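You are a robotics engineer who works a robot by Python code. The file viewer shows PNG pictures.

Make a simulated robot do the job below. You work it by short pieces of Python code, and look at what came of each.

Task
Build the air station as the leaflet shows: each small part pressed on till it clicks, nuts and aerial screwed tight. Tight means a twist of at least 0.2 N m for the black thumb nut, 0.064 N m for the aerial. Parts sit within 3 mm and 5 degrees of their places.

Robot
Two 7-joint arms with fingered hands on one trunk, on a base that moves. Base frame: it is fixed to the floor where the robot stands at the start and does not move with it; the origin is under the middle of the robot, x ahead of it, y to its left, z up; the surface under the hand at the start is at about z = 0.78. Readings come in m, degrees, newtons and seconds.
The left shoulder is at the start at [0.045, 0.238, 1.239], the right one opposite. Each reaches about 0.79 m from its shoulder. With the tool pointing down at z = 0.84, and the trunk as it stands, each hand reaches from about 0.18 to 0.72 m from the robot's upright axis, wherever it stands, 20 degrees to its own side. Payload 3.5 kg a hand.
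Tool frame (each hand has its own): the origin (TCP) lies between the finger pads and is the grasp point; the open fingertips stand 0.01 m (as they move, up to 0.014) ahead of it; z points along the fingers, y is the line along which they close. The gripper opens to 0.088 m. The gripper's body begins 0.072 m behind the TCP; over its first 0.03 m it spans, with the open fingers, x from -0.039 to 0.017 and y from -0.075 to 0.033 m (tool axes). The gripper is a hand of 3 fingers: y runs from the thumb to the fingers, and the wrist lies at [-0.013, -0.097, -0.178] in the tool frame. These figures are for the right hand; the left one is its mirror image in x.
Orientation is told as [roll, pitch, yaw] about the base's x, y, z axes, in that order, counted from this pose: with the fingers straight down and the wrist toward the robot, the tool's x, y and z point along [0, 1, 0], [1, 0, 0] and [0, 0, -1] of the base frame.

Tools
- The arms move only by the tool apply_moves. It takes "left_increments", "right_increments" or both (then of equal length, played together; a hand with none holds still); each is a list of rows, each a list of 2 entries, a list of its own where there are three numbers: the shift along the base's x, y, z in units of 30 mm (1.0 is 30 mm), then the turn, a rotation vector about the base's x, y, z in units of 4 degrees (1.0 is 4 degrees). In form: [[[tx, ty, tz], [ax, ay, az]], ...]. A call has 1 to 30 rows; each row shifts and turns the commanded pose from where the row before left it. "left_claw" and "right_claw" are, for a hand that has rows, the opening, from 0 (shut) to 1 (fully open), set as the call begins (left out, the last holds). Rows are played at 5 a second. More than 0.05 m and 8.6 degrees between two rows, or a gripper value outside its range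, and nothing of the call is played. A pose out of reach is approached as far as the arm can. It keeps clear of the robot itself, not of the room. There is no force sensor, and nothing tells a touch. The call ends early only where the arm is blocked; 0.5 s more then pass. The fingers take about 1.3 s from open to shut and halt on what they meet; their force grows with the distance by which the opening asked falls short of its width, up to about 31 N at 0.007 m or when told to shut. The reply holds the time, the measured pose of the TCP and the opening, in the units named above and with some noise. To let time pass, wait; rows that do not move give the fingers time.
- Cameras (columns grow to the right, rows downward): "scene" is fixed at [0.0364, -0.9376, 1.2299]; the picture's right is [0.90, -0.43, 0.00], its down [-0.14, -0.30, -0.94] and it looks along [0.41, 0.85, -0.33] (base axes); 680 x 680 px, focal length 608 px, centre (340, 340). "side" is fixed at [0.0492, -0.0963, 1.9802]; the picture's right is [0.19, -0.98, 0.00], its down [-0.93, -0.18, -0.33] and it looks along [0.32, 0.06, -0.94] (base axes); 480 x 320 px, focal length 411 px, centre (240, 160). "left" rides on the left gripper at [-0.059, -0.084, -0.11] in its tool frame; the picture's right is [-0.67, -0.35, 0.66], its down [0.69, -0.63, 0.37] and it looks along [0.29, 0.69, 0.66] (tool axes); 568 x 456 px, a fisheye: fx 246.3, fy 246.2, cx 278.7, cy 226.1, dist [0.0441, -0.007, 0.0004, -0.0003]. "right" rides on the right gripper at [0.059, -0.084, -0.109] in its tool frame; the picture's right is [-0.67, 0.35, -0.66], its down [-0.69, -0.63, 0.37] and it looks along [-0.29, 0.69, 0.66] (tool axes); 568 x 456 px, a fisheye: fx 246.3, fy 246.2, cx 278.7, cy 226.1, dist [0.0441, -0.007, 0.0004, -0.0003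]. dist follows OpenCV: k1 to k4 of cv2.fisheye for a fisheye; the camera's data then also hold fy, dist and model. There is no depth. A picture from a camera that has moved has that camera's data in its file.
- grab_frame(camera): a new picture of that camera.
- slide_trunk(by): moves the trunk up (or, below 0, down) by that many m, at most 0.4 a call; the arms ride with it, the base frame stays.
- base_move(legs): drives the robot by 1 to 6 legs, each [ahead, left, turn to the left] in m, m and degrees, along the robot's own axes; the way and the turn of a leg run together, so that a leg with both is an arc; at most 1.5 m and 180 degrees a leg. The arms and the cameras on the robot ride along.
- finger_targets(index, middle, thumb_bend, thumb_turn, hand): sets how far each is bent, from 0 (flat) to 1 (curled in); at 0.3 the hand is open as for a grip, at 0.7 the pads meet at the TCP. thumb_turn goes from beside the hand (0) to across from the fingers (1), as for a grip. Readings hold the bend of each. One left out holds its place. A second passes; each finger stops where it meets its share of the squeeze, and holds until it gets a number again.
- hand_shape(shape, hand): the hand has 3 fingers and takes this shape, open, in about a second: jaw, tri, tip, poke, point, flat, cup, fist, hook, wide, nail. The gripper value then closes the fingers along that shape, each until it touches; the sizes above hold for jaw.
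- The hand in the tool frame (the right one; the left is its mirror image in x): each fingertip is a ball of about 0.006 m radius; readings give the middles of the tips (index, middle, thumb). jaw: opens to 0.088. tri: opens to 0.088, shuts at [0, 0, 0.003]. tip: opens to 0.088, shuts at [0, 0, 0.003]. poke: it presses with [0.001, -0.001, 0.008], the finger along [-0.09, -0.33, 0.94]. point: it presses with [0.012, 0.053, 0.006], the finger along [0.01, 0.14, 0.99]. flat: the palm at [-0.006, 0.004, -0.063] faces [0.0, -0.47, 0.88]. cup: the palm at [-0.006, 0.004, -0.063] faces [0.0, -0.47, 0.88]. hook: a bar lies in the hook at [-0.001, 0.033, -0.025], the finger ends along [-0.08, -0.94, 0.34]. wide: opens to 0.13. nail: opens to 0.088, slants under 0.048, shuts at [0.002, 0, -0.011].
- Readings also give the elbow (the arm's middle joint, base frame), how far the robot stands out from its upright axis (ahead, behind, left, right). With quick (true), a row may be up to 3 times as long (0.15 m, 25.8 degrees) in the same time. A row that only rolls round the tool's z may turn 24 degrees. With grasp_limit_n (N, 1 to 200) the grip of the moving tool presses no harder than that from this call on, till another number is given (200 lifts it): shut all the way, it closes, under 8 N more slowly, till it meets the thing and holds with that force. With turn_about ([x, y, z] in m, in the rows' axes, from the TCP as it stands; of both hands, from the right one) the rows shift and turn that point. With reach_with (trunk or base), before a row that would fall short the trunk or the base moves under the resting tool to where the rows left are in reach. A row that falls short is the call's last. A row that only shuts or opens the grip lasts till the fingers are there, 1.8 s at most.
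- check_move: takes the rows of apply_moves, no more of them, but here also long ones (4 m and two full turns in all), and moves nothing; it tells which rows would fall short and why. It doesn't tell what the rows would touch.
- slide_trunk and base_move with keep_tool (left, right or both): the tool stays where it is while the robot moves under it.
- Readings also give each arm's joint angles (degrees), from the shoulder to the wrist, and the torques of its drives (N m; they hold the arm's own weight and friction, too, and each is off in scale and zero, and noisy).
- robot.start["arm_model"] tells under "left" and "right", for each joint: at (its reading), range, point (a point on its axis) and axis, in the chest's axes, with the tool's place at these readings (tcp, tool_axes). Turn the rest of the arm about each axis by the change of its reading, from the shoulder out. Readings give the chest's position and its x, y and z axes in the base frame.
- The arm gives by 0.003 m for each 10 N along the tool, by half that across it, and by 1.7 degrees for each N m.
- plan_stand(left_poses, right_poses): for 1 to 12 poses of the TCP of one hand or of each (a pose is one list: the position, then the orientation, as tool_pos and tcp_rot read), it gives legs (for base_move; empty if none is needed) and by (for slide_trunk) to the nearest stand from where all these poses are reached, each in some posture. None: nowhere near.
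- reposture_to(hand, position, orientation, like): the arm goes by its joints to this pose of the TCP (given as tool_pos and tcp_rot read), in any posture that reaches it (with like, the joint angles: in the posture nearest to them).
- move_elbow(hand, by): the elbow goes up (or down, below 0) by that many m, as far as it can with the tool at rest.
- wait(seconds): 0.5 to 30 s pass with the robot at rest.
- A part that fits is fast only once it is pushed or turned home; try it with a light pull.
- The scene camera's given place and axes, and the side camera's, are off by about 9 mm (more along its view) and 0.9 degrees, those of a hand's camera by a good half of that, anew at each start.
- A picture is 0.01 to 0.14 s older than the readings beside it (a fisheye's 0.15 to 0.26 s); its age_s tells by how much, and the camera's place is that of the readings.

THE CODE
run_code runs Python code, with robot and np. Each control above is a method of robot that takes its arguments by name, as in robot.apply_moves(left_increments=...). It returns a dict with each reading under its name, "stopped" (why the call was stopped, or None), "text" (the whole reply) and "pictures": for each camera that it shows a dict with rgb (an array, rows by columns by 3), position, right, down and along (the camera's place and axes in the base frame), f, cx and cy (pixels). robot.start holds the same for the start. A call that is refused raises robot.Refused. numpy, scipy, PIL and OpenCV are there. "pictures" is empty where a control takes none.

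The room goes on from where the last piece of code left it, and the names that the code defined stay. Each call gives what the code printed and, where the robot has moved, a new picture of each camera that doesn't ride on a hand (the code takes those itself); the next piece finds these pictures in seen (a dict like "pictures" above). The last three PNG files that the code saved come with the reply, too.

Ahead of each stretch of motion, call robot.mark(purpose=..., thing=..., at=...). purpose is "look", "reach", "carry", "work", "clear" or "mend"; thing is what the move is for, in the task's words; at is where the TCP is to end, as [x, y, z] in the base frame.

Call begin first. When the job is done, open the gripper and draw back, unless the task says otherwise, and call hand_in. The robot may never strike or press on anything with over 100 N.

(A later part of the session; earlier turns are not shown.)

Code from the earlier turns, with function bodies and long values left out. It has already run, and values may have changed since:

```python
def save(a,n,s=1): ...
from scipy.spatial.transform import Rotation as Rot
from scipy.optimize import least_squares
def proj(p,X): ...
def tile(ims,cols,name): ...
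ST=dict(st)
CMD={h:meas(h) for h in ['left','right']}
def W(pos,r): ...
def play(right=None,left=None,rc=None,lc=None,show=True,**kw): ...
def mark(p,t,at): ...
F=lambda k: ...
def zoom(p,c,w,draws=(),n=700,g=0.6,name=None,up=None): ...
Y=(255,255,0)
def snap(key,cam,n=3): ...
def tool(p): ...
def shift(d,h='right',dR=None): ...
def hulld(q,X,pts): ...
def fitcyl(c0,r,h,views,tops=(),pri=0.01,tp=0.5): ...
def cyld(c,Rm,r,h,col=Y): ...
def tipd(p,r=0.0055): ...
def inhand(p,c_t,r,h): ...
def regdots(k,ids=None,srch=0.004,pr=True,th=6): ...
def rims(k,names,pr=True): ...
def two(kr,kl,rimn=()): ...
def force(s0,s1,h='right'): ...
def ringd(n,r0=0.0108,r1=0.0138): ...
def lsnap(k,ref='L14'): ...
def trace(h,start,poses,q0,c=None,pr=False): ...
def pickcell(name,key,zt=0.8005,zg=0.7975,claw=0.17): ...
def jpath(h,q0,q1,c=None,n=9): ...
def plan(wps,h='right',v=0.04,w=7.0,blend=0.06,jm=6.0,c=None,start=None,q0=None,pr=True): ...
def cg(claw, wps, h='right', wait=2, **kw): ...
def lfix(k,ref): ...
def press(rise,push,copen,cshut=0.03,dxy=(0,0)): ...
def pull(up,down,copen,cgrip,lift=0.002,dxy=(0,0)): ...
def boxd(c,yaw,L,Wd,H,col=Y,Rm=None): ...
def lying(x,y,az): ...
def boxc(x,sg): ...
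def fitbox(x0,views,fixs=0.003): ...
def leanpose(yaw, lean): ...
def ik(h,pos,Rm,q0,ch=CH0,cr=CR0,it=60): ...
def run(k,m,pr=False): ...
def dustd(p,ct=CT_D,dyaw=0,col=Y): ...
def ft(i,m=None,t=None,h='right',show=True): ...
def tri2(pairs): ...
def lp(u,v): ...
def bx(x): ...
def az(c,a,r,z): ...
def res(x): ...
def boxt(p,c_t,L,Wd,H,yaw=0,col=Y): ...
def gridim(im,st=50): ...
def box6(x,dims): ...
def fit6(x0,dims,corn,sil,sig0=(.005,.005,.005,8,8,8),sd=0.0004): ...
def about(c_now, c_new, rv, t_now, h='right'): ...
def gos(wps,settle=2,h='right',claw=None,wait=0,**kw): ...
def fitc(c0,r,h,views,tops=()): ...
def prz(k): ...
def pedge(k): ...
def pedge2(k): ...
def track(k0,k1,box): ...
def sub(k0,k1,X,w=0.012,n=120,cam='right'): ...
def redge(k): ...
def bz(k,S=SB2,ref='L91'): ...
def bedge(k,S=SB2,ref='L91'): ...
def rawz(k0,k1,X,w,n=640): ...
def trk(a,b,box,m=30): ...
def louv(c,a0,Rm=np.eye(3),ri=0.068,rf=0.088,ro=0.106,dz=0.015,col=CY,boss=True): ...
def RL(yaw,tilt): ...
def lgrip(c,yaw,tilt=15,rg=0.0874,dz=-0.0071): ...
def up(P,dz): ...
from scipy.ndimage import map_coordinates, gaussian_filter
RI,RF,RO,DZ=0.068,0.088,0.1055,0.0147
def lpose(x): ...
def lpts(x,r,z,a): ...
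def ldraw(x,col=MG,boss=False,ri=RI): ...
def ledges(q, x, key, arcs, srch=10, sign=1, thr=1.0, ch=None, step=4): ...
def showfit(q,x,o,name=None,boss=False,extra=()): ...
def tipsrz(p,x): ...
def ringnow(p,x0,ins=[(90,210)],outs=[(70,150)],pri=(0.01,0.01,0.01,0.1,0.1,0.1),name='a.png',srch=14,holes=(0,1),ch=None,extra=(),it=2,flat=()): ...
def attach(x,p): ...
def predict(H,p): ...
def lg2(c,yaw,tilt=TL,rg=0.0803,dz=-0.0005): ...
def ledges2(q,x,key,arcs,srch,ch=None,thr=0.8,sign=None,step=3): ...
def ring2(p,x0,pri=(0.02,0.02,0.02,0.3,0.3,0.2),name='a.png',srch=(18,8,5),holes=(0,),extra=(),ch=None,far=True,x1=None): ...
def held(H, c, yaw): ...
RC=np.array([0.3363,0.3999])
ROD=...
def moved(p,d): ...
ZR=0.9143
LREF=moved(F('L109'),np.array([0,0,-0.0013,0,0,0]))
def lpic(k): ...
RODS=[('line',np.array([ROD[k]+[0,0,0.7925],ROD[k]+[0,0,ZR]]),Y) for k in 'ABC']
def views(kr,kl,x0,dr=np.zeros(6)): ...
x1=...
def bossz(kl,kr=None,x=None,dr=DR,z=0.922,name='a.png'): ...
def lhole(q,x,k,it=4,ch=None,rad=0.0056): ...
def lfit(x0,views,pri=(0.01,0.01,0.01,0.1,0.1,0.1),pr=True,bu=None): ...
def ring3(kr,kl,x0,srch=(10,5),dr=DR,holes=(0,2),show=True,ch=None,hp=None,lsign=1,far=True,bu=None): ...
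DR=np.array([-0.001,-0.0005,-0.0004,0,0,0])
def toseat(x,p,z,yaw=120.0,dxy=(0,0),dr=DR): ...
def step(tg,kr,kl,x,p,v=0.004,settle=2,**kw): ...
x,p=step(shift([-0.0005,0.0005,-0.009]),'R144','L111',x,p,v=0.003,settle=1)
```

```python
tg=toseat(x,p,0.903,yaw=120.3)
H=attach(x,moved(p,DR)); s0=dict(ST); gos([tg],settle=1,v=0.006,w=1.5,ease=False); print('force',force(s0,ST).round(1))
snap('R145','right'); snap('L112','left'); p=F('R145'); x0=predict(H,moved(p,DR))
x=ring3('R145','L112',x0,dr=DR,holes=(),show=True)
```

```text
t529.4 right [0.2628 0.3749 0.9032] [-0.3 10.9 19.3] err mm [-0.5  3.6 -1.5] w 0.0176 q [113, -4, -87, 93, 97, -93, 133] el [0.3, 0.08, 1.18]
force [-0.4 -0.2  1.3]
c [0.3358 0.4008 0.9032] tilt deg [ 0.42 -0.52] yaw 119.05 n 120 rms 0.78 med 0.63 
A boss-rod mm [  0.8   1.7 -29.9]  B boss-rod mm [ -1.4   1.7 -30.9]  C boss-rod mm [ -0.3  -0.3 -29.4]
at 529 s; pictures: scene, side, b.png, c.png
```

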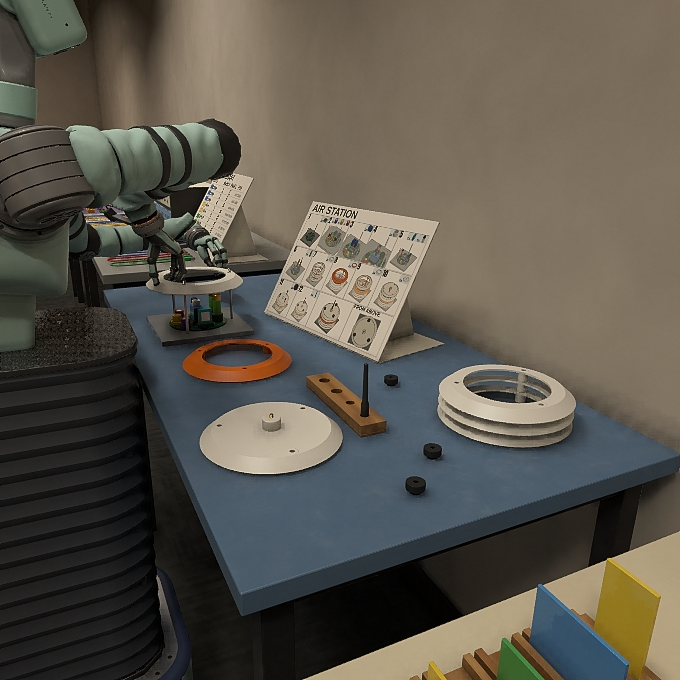

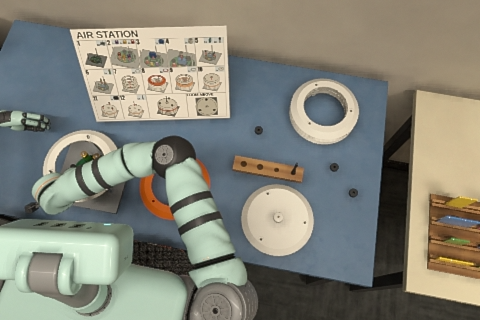

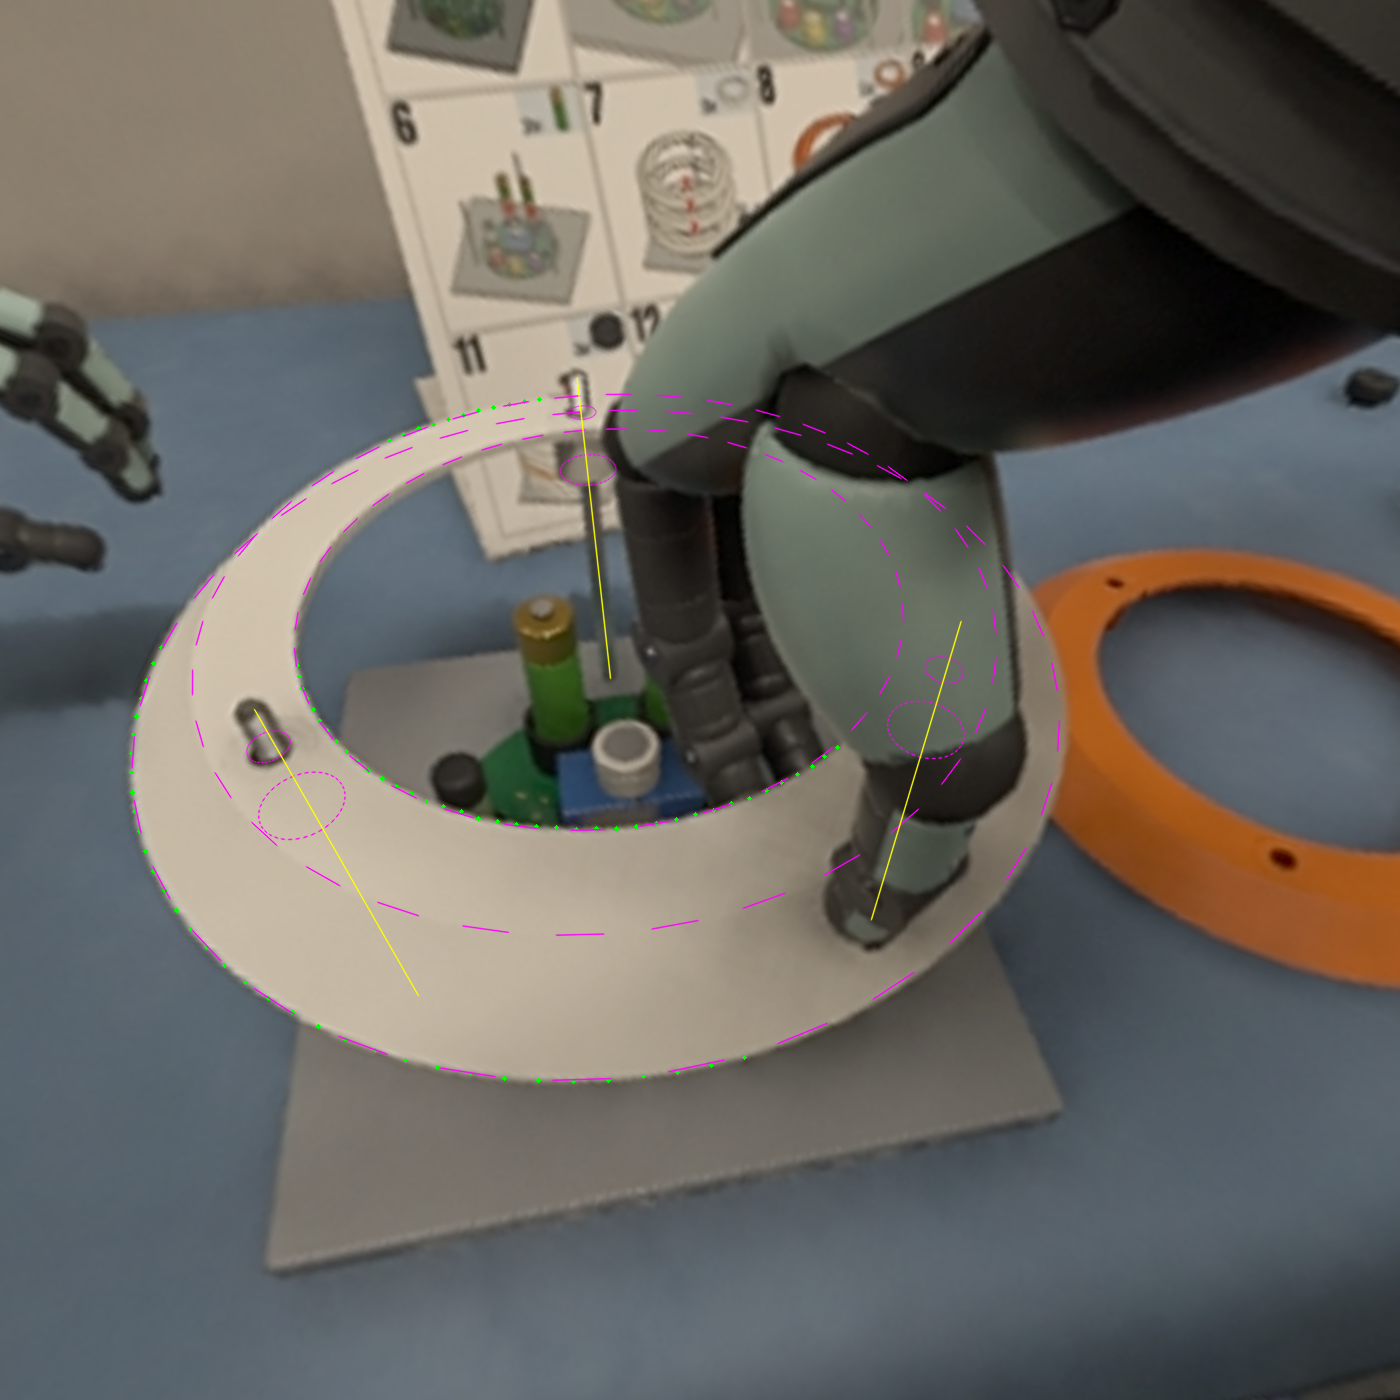

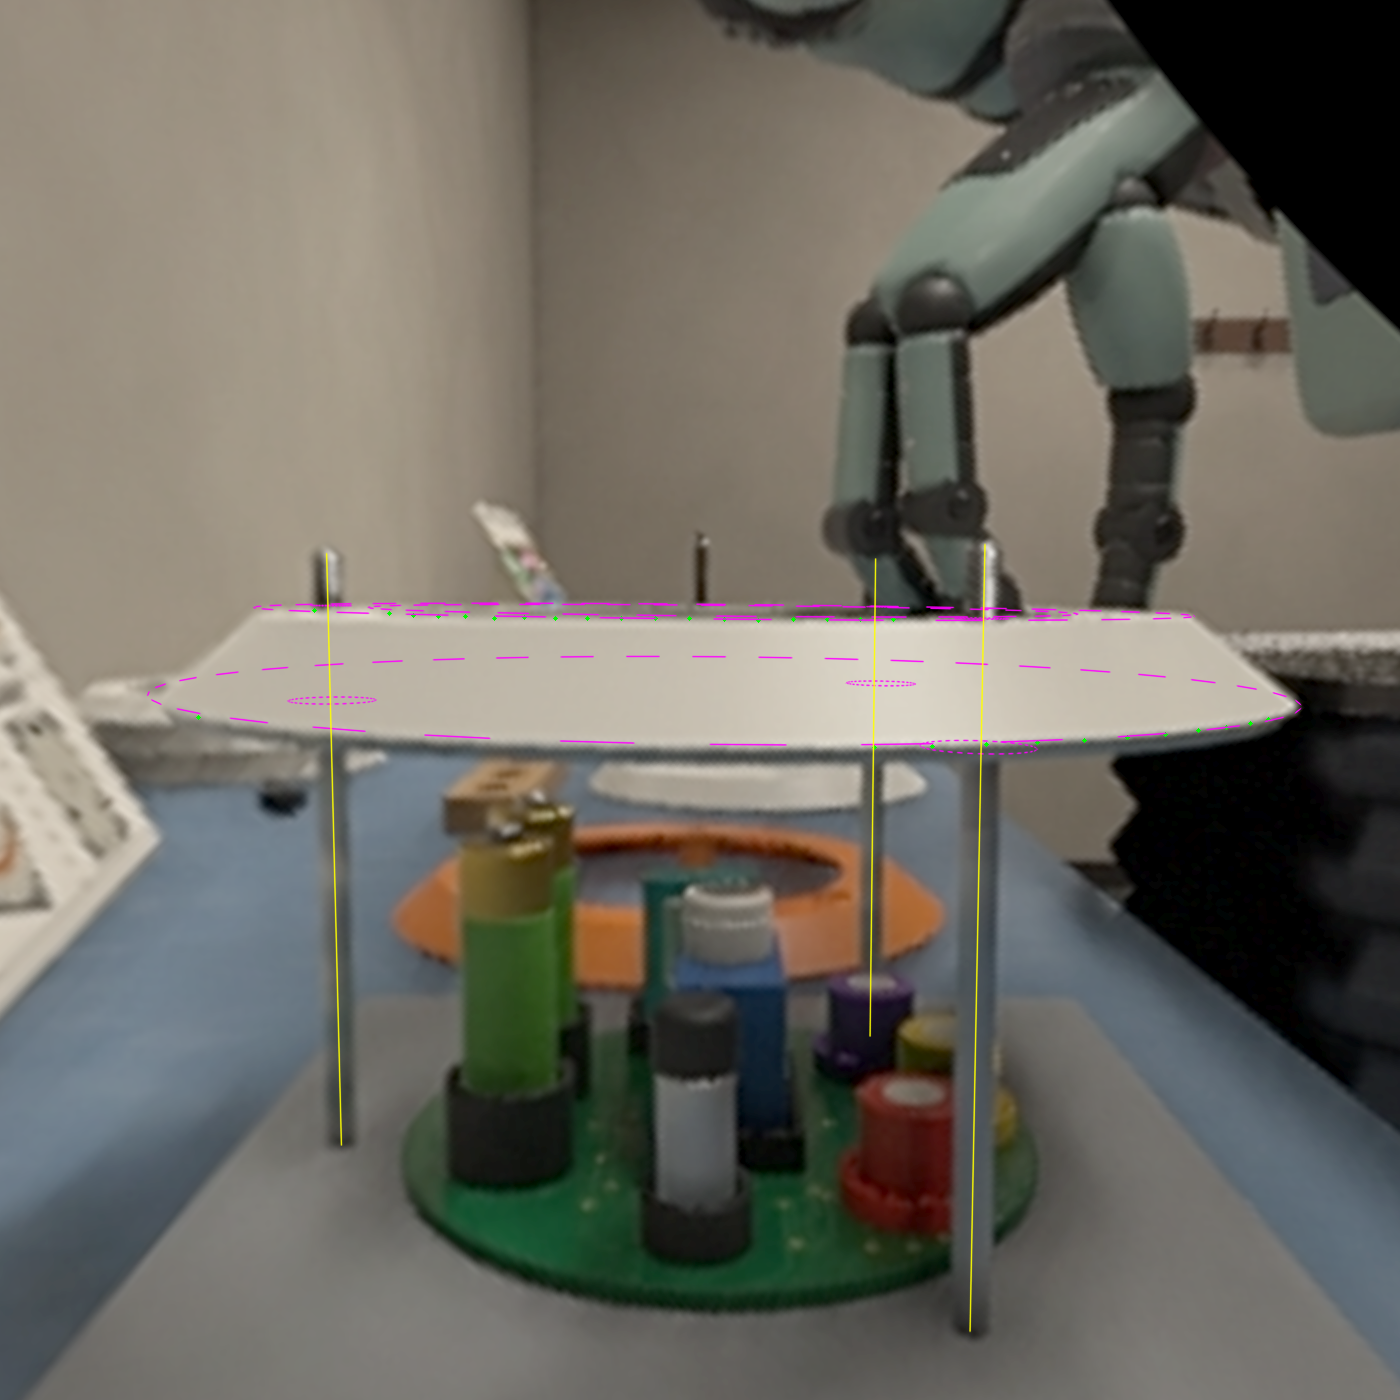

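```python
s0=dict(ST); H=attach(x,moved(p,DR))
gos([shift([0.0003,-0.0006,-0.075])],settle=1,v=0.012,ease=True); print('force',force(s0,ST).round(1))
snap('R146','right'); snap('L113','left'); p=F('R146'); x0=predict(H,moved(p,DR)); print(x0)
qr,ql,ah=views('R146','L113',x0); tile([showfit(qr,x0,{})[200:1200:,:][::,100:1200][::1], ],1,'a.png'); showfit(ql,x0,{},'b.png');
```

```text
t531.5 right [0.2636 0.3716 0.8263] [-0.3 10.9 19.3] err mm [-0.   0.9 -3.4] w 0.0177 q [102, -8, -92, 88, 86, -91, 133] el [0.3, 0.08, 1.12]
force [2.6 0.1 0.3]
[ 0.3366  0.3983  0.8264  0.0083 -0.0091  2.0777]
at 531 s; pictures: scene, side, a.png, b.png
```

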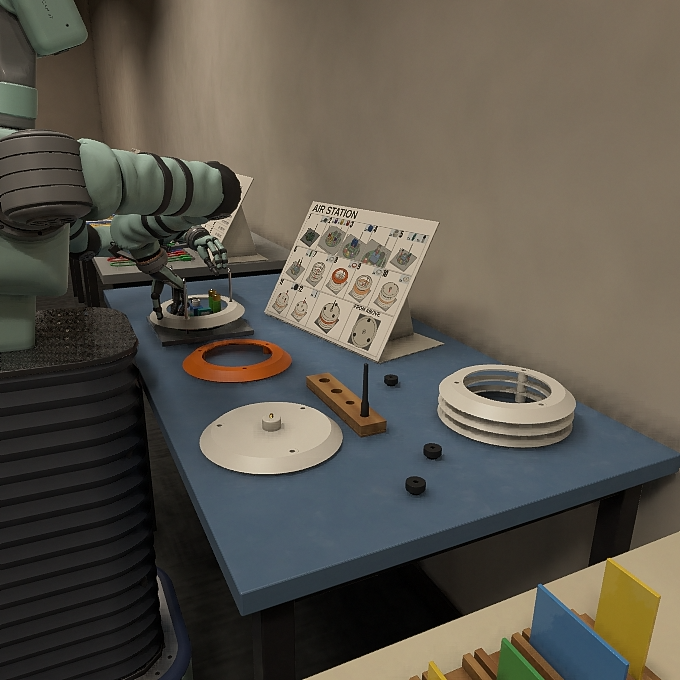

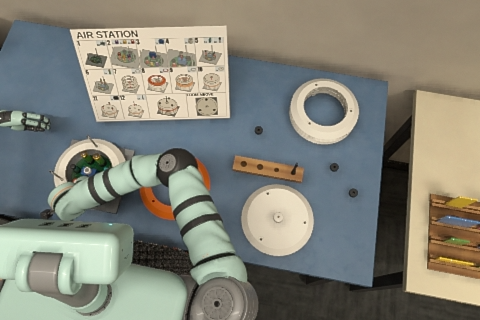

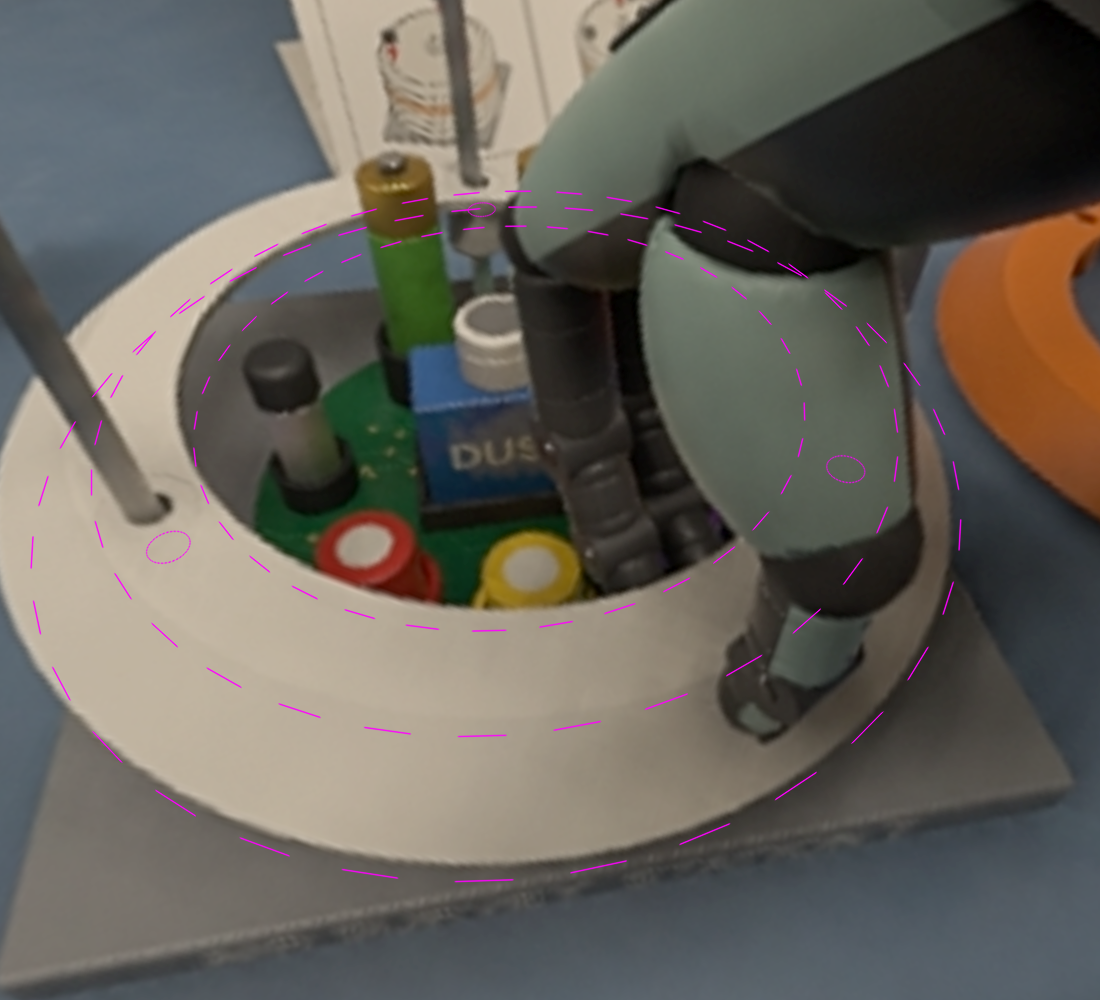

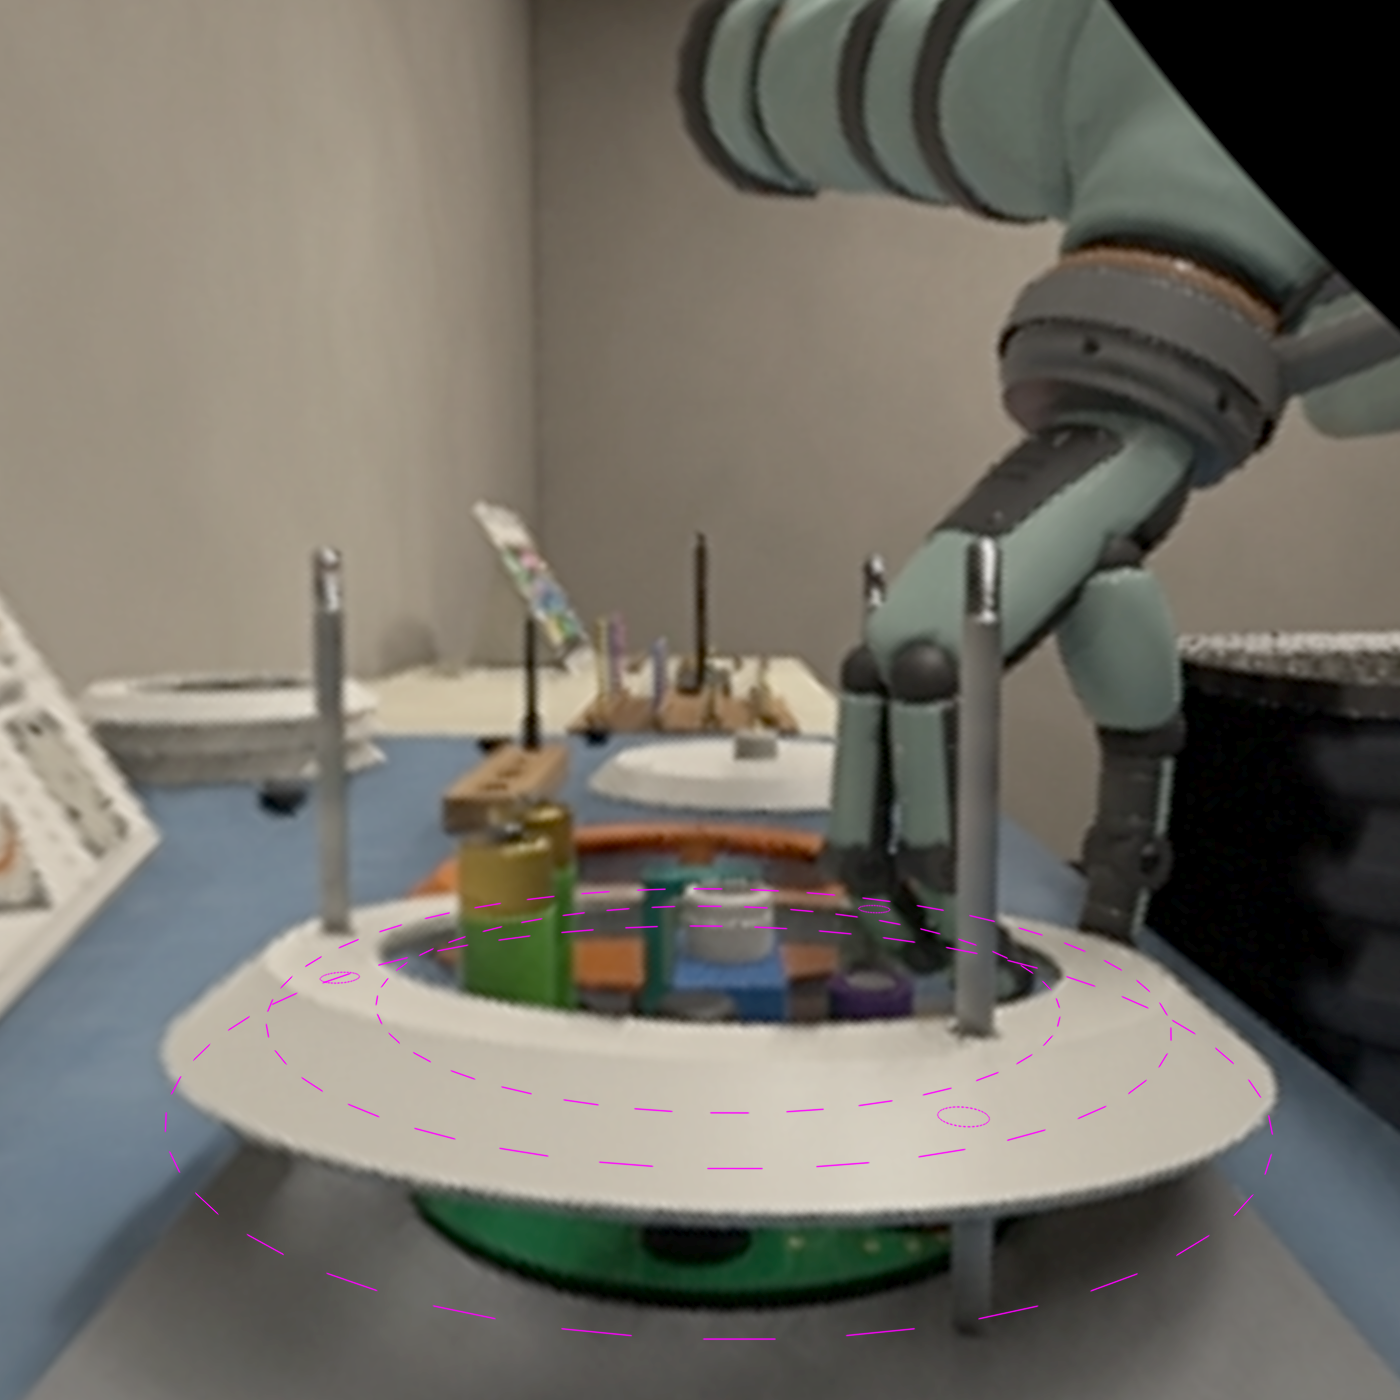

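```python
mark('clear','white louvre',CMD['right'][0]+[0,0,0.12])
play(right=[shift([0,0.0008,0.001])]*4,rc=0.38,grasp_limit_n=200)
snap('R147','right'); snap('L114','left'); p=F('R147')
def seatx(n): return np.array([*RC,0.7925+0.019*n,0,0,np.radians(120)])
x0=seatx(1); qr,ql,ah=views('R147','L114',x0); save(showfit(qr,x0,{})[200:1200,100:1200],'a.png'); save(showfit(ql,x0,{})[400:1400],'b.png')
```

```text
t532.8 right [0.2629 0.374  0.8288] [-0.3 11.  19.3] err mm [-0.7  2.5 -1.9] w 0.0348 q [102, -8, -92, 88, 86, -92, 132] el [0.3, 0.09, 1.12]
at 533 s; pictures: scene, side, a.png, b.png
```

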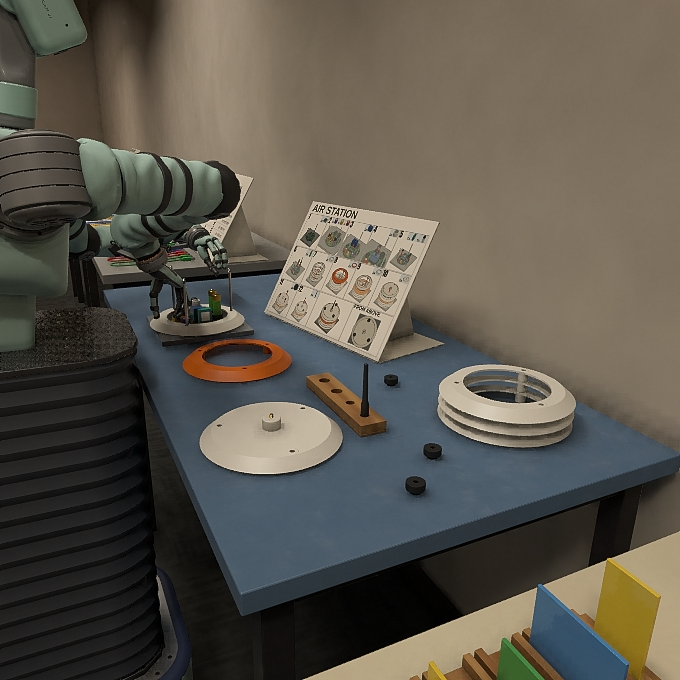

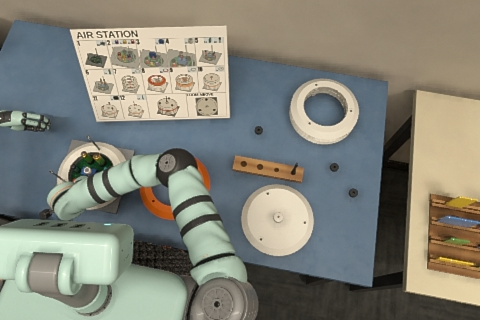

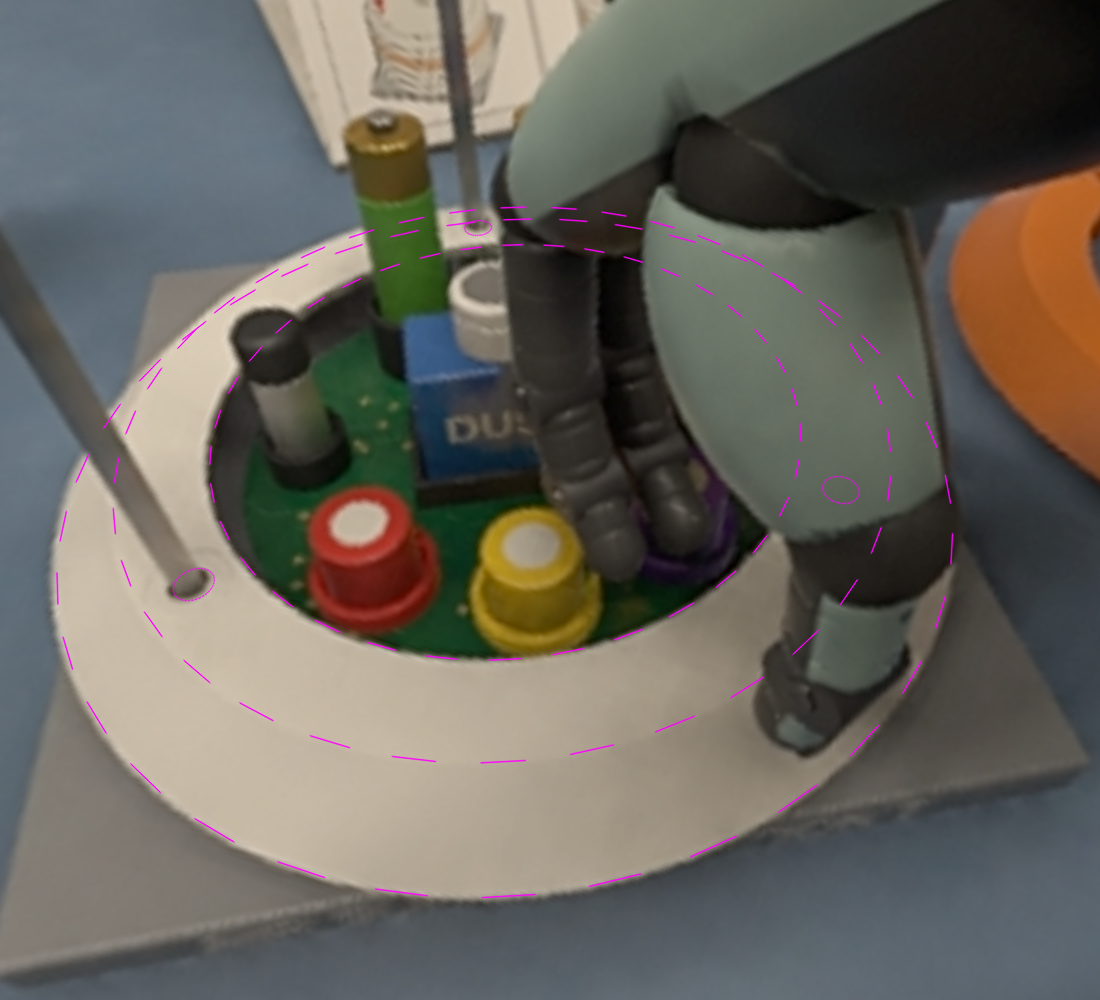

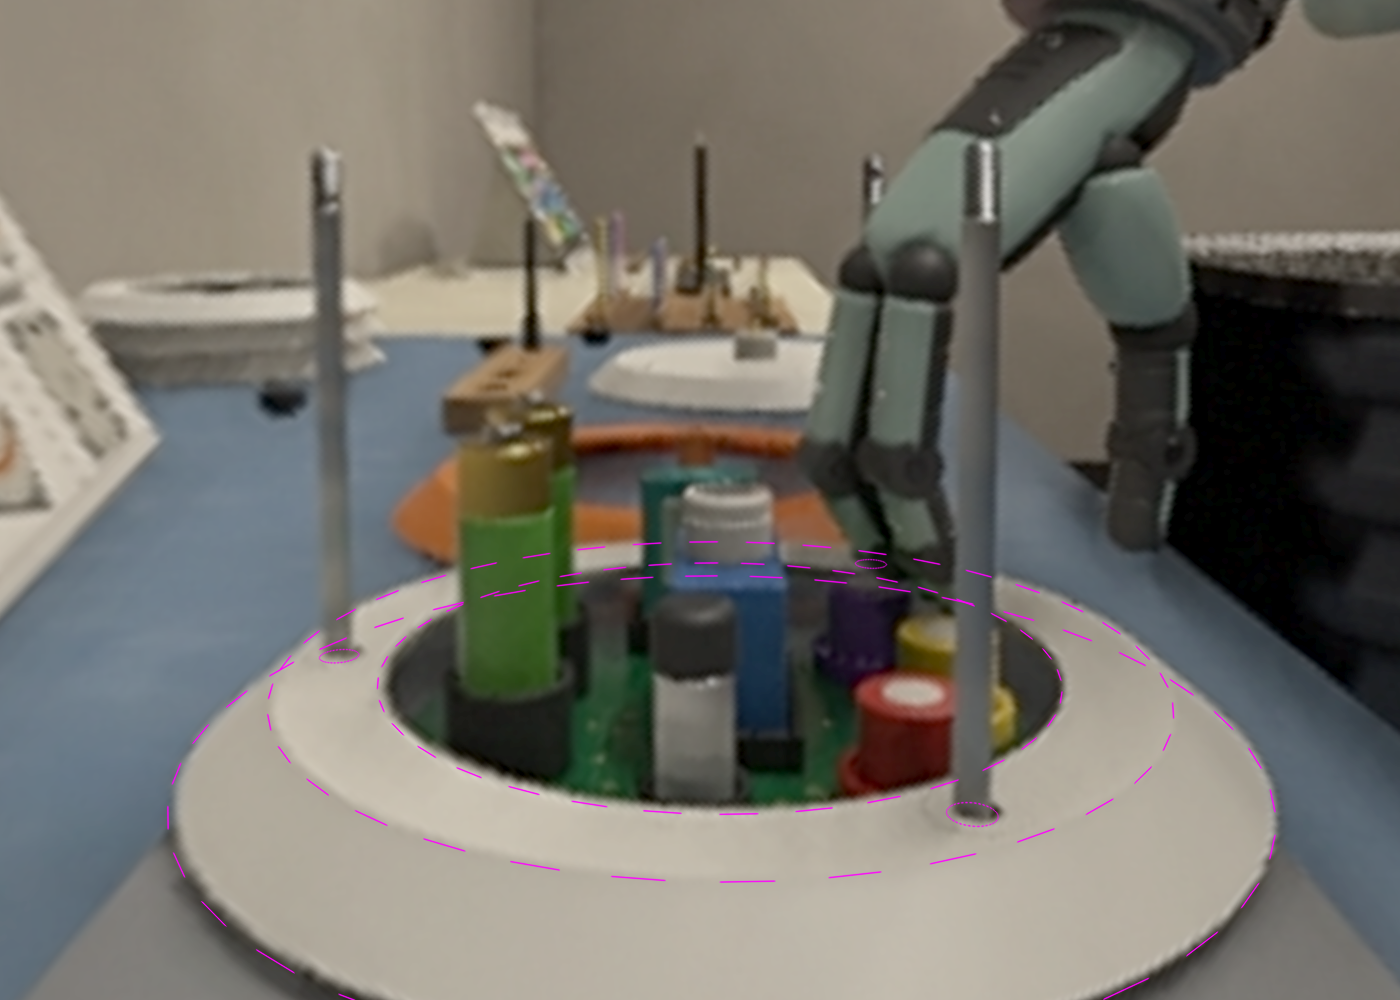

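```python
def lv(k): return zoom(lpic(k),np.array([0.336,0.41,0.835]),0.13,(),n=1300,g=0.7)
def partchk(k0,k1,names=None):
    qa,qb=lv(k0),lv(k1); a,b=qa['rgb'],qb['rgb']
    P={'probe':(np.array([0.3396,0.4479,0.831]),0.005),'bat_b1':(np.array([0.3755,0.4195,0.855]),0.007),'bat_b2':(np.array([0.373,0.381,0.856]),0.004),'cap':(np.array([0.335,0.41,0.843]),0.006),'radio':(np.array([0.349,0.353,0.838]),0.003),'dust':(np.array([0.335,0.418,0.832]),0.006),'red':(np.array([0.3025,0.433,0.8175]),0.0055),'yel':(np.array([0.290,0.40,0.8175]),0.004),'pur':(np.array([0.301,0.367,0.8165]),0.005),'rodC':(ROD['C']+[0,0,0.905],0.008)}
    for n,(X,r) in P.items():
        if names and n not in names: continue
        u=proj(qa,X); h=int(r*1e4); box=(int(u[0])-h,int(u[1])-h,int(u[0])+h,int(u[1])+h)
        if min(box)<0 or max(box)>1299: continue
        print(n,trk(a,b,box,m=25),end='; ')
    print(); return a,b
a,b=partchk('L109','L114'); tile([a[::2,::2][200:],b[::2,::2][200:]],2,'a.png')
cs=np.array([0.6742,-0.2477,0.8373])
G=lg2(cs,29+80-180)
wp=[shift([0,0,0.105]),W((0.36,0.24,0.955),(0,8,15)),W((0.50,-0.02,0.94),(0,8,-25)),up(G,0.07),up(G,0.025)]
sA=plan(wp,v=0.045,w=7,blend=0.04); print(np.array([x[0] for x in sA])[:10].round(3))
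```

```text
probe (0, 1, 0.96); bat_b1 (-5, 3, 0.91); bat_b2 (-9, 3, 0.91); cap (-2, 1, 0.96); radio (-9, 0, 0.95); dust (-4, 2, 0.92); red (0, 1, 0.99); yel (1, 9, 0.88); pur (-25, 5, 0.67); 
rows 30 q2 max 61 q range [88, -8, -92, 40, 86, -99, 123] [112, 61, -82, 118, 102, -90, 133] end [88, 39, -89, 40, 99, -90, 123] ikerr 0.0001 elbow z min 1.12 end el [ 0.34 -0.16  1.12]
[[0.264 0.372 0.85 ]
 [0.264 0.372 0.885]
 [0.267 0.367 0.921]
 [0.281 0.348 0.938]
 [0.3   0.322 0.943]
 [0.32  0.294 0.947]
 [0.34  0.267 0.951]
 [0.36  0.238 0.953]
 [0.378 0.206 0.953]
 [0.398 0.17  0.951]]
at 533 s; pictures: a.png
```

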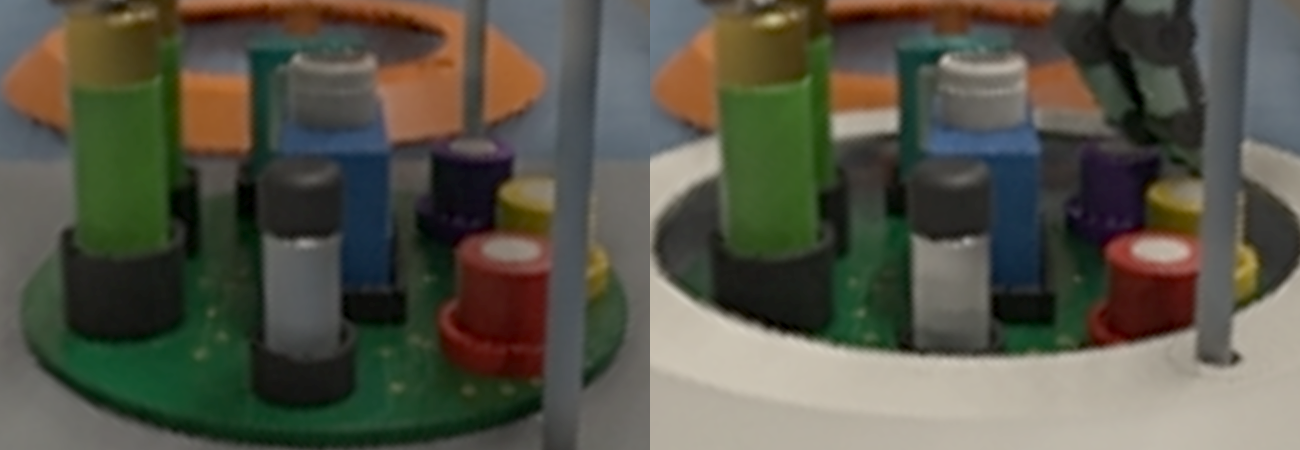

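```python
mark('reach','white louvre',G[0])
play(right=sA[:16],rc=0.38); play(right=sA[16:]+[sA[-1]],rc=0.47)
snap('R148','right'); snap('L115','left'); p=F('R148')
xs2=np.array([*cs,0,0,np.radians(29)])
xs=ring2(p,xs2,far=False,pri=(0.02,0.02,0.0002,0.003,0.003,0.2))
a,b=partchk('L109','L115'); tile([a[400:],b[400:]],1,'b.png')
ims=[zoom(lpic('L115'),ROD[k]+[0,0,z],0.03,[('line',np.array([ROD[k]+[0,0,0.792],ROD[k]+[0,0,ZR]]),Y)],n=500,g=0.6)['im'] for z in (0.912,) for k in 'CBA']
tile(ims,3,'c.png')
```

```text
t536.6 right [ 0.5201 -0.0369  0.9345] [  0.1   8.1 -31.6] err mm [ 0.7  2.4 -1.1] w 0.0351 q [98, 60, -90, 105, 96, -94, 130] el [0.3, -0.24, 1.2]
t539.8 right [ 0.6506 -0.1702  0.8591] [  0.    8.  -71.3] err mm [ 1.6  1.2 -2.7] w 0.0414 q [88, 40, -90, 42, 100, -91, 124] el [0.34, -0.17, 1.12]
c [ 0.6723 -0.2508  0.8327] tilt deg [-0.41  0.05] yaw 28.91 n 80 rms 2.65 med 0.33 
tips r,z,az [[58.3, 21.3, 70.6], [57.1, 20.9, 84.7], [111.0, 29.5, 77.5]]
probe (2, 1, 0.97); bat_b1 (-5, 3, 0.92); bat_b2 (-1, 1, 0.96); cap (3, 1, 0.97); radio (-4, -1, 0.96); dust (-1, 0, 0.95); red (1, 0, 0.98); yel (1, 4, 0.96); pur (-4, 2, 0.93);
at 540 s; pictures: scene, side, a.png, b.png, c.png
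```

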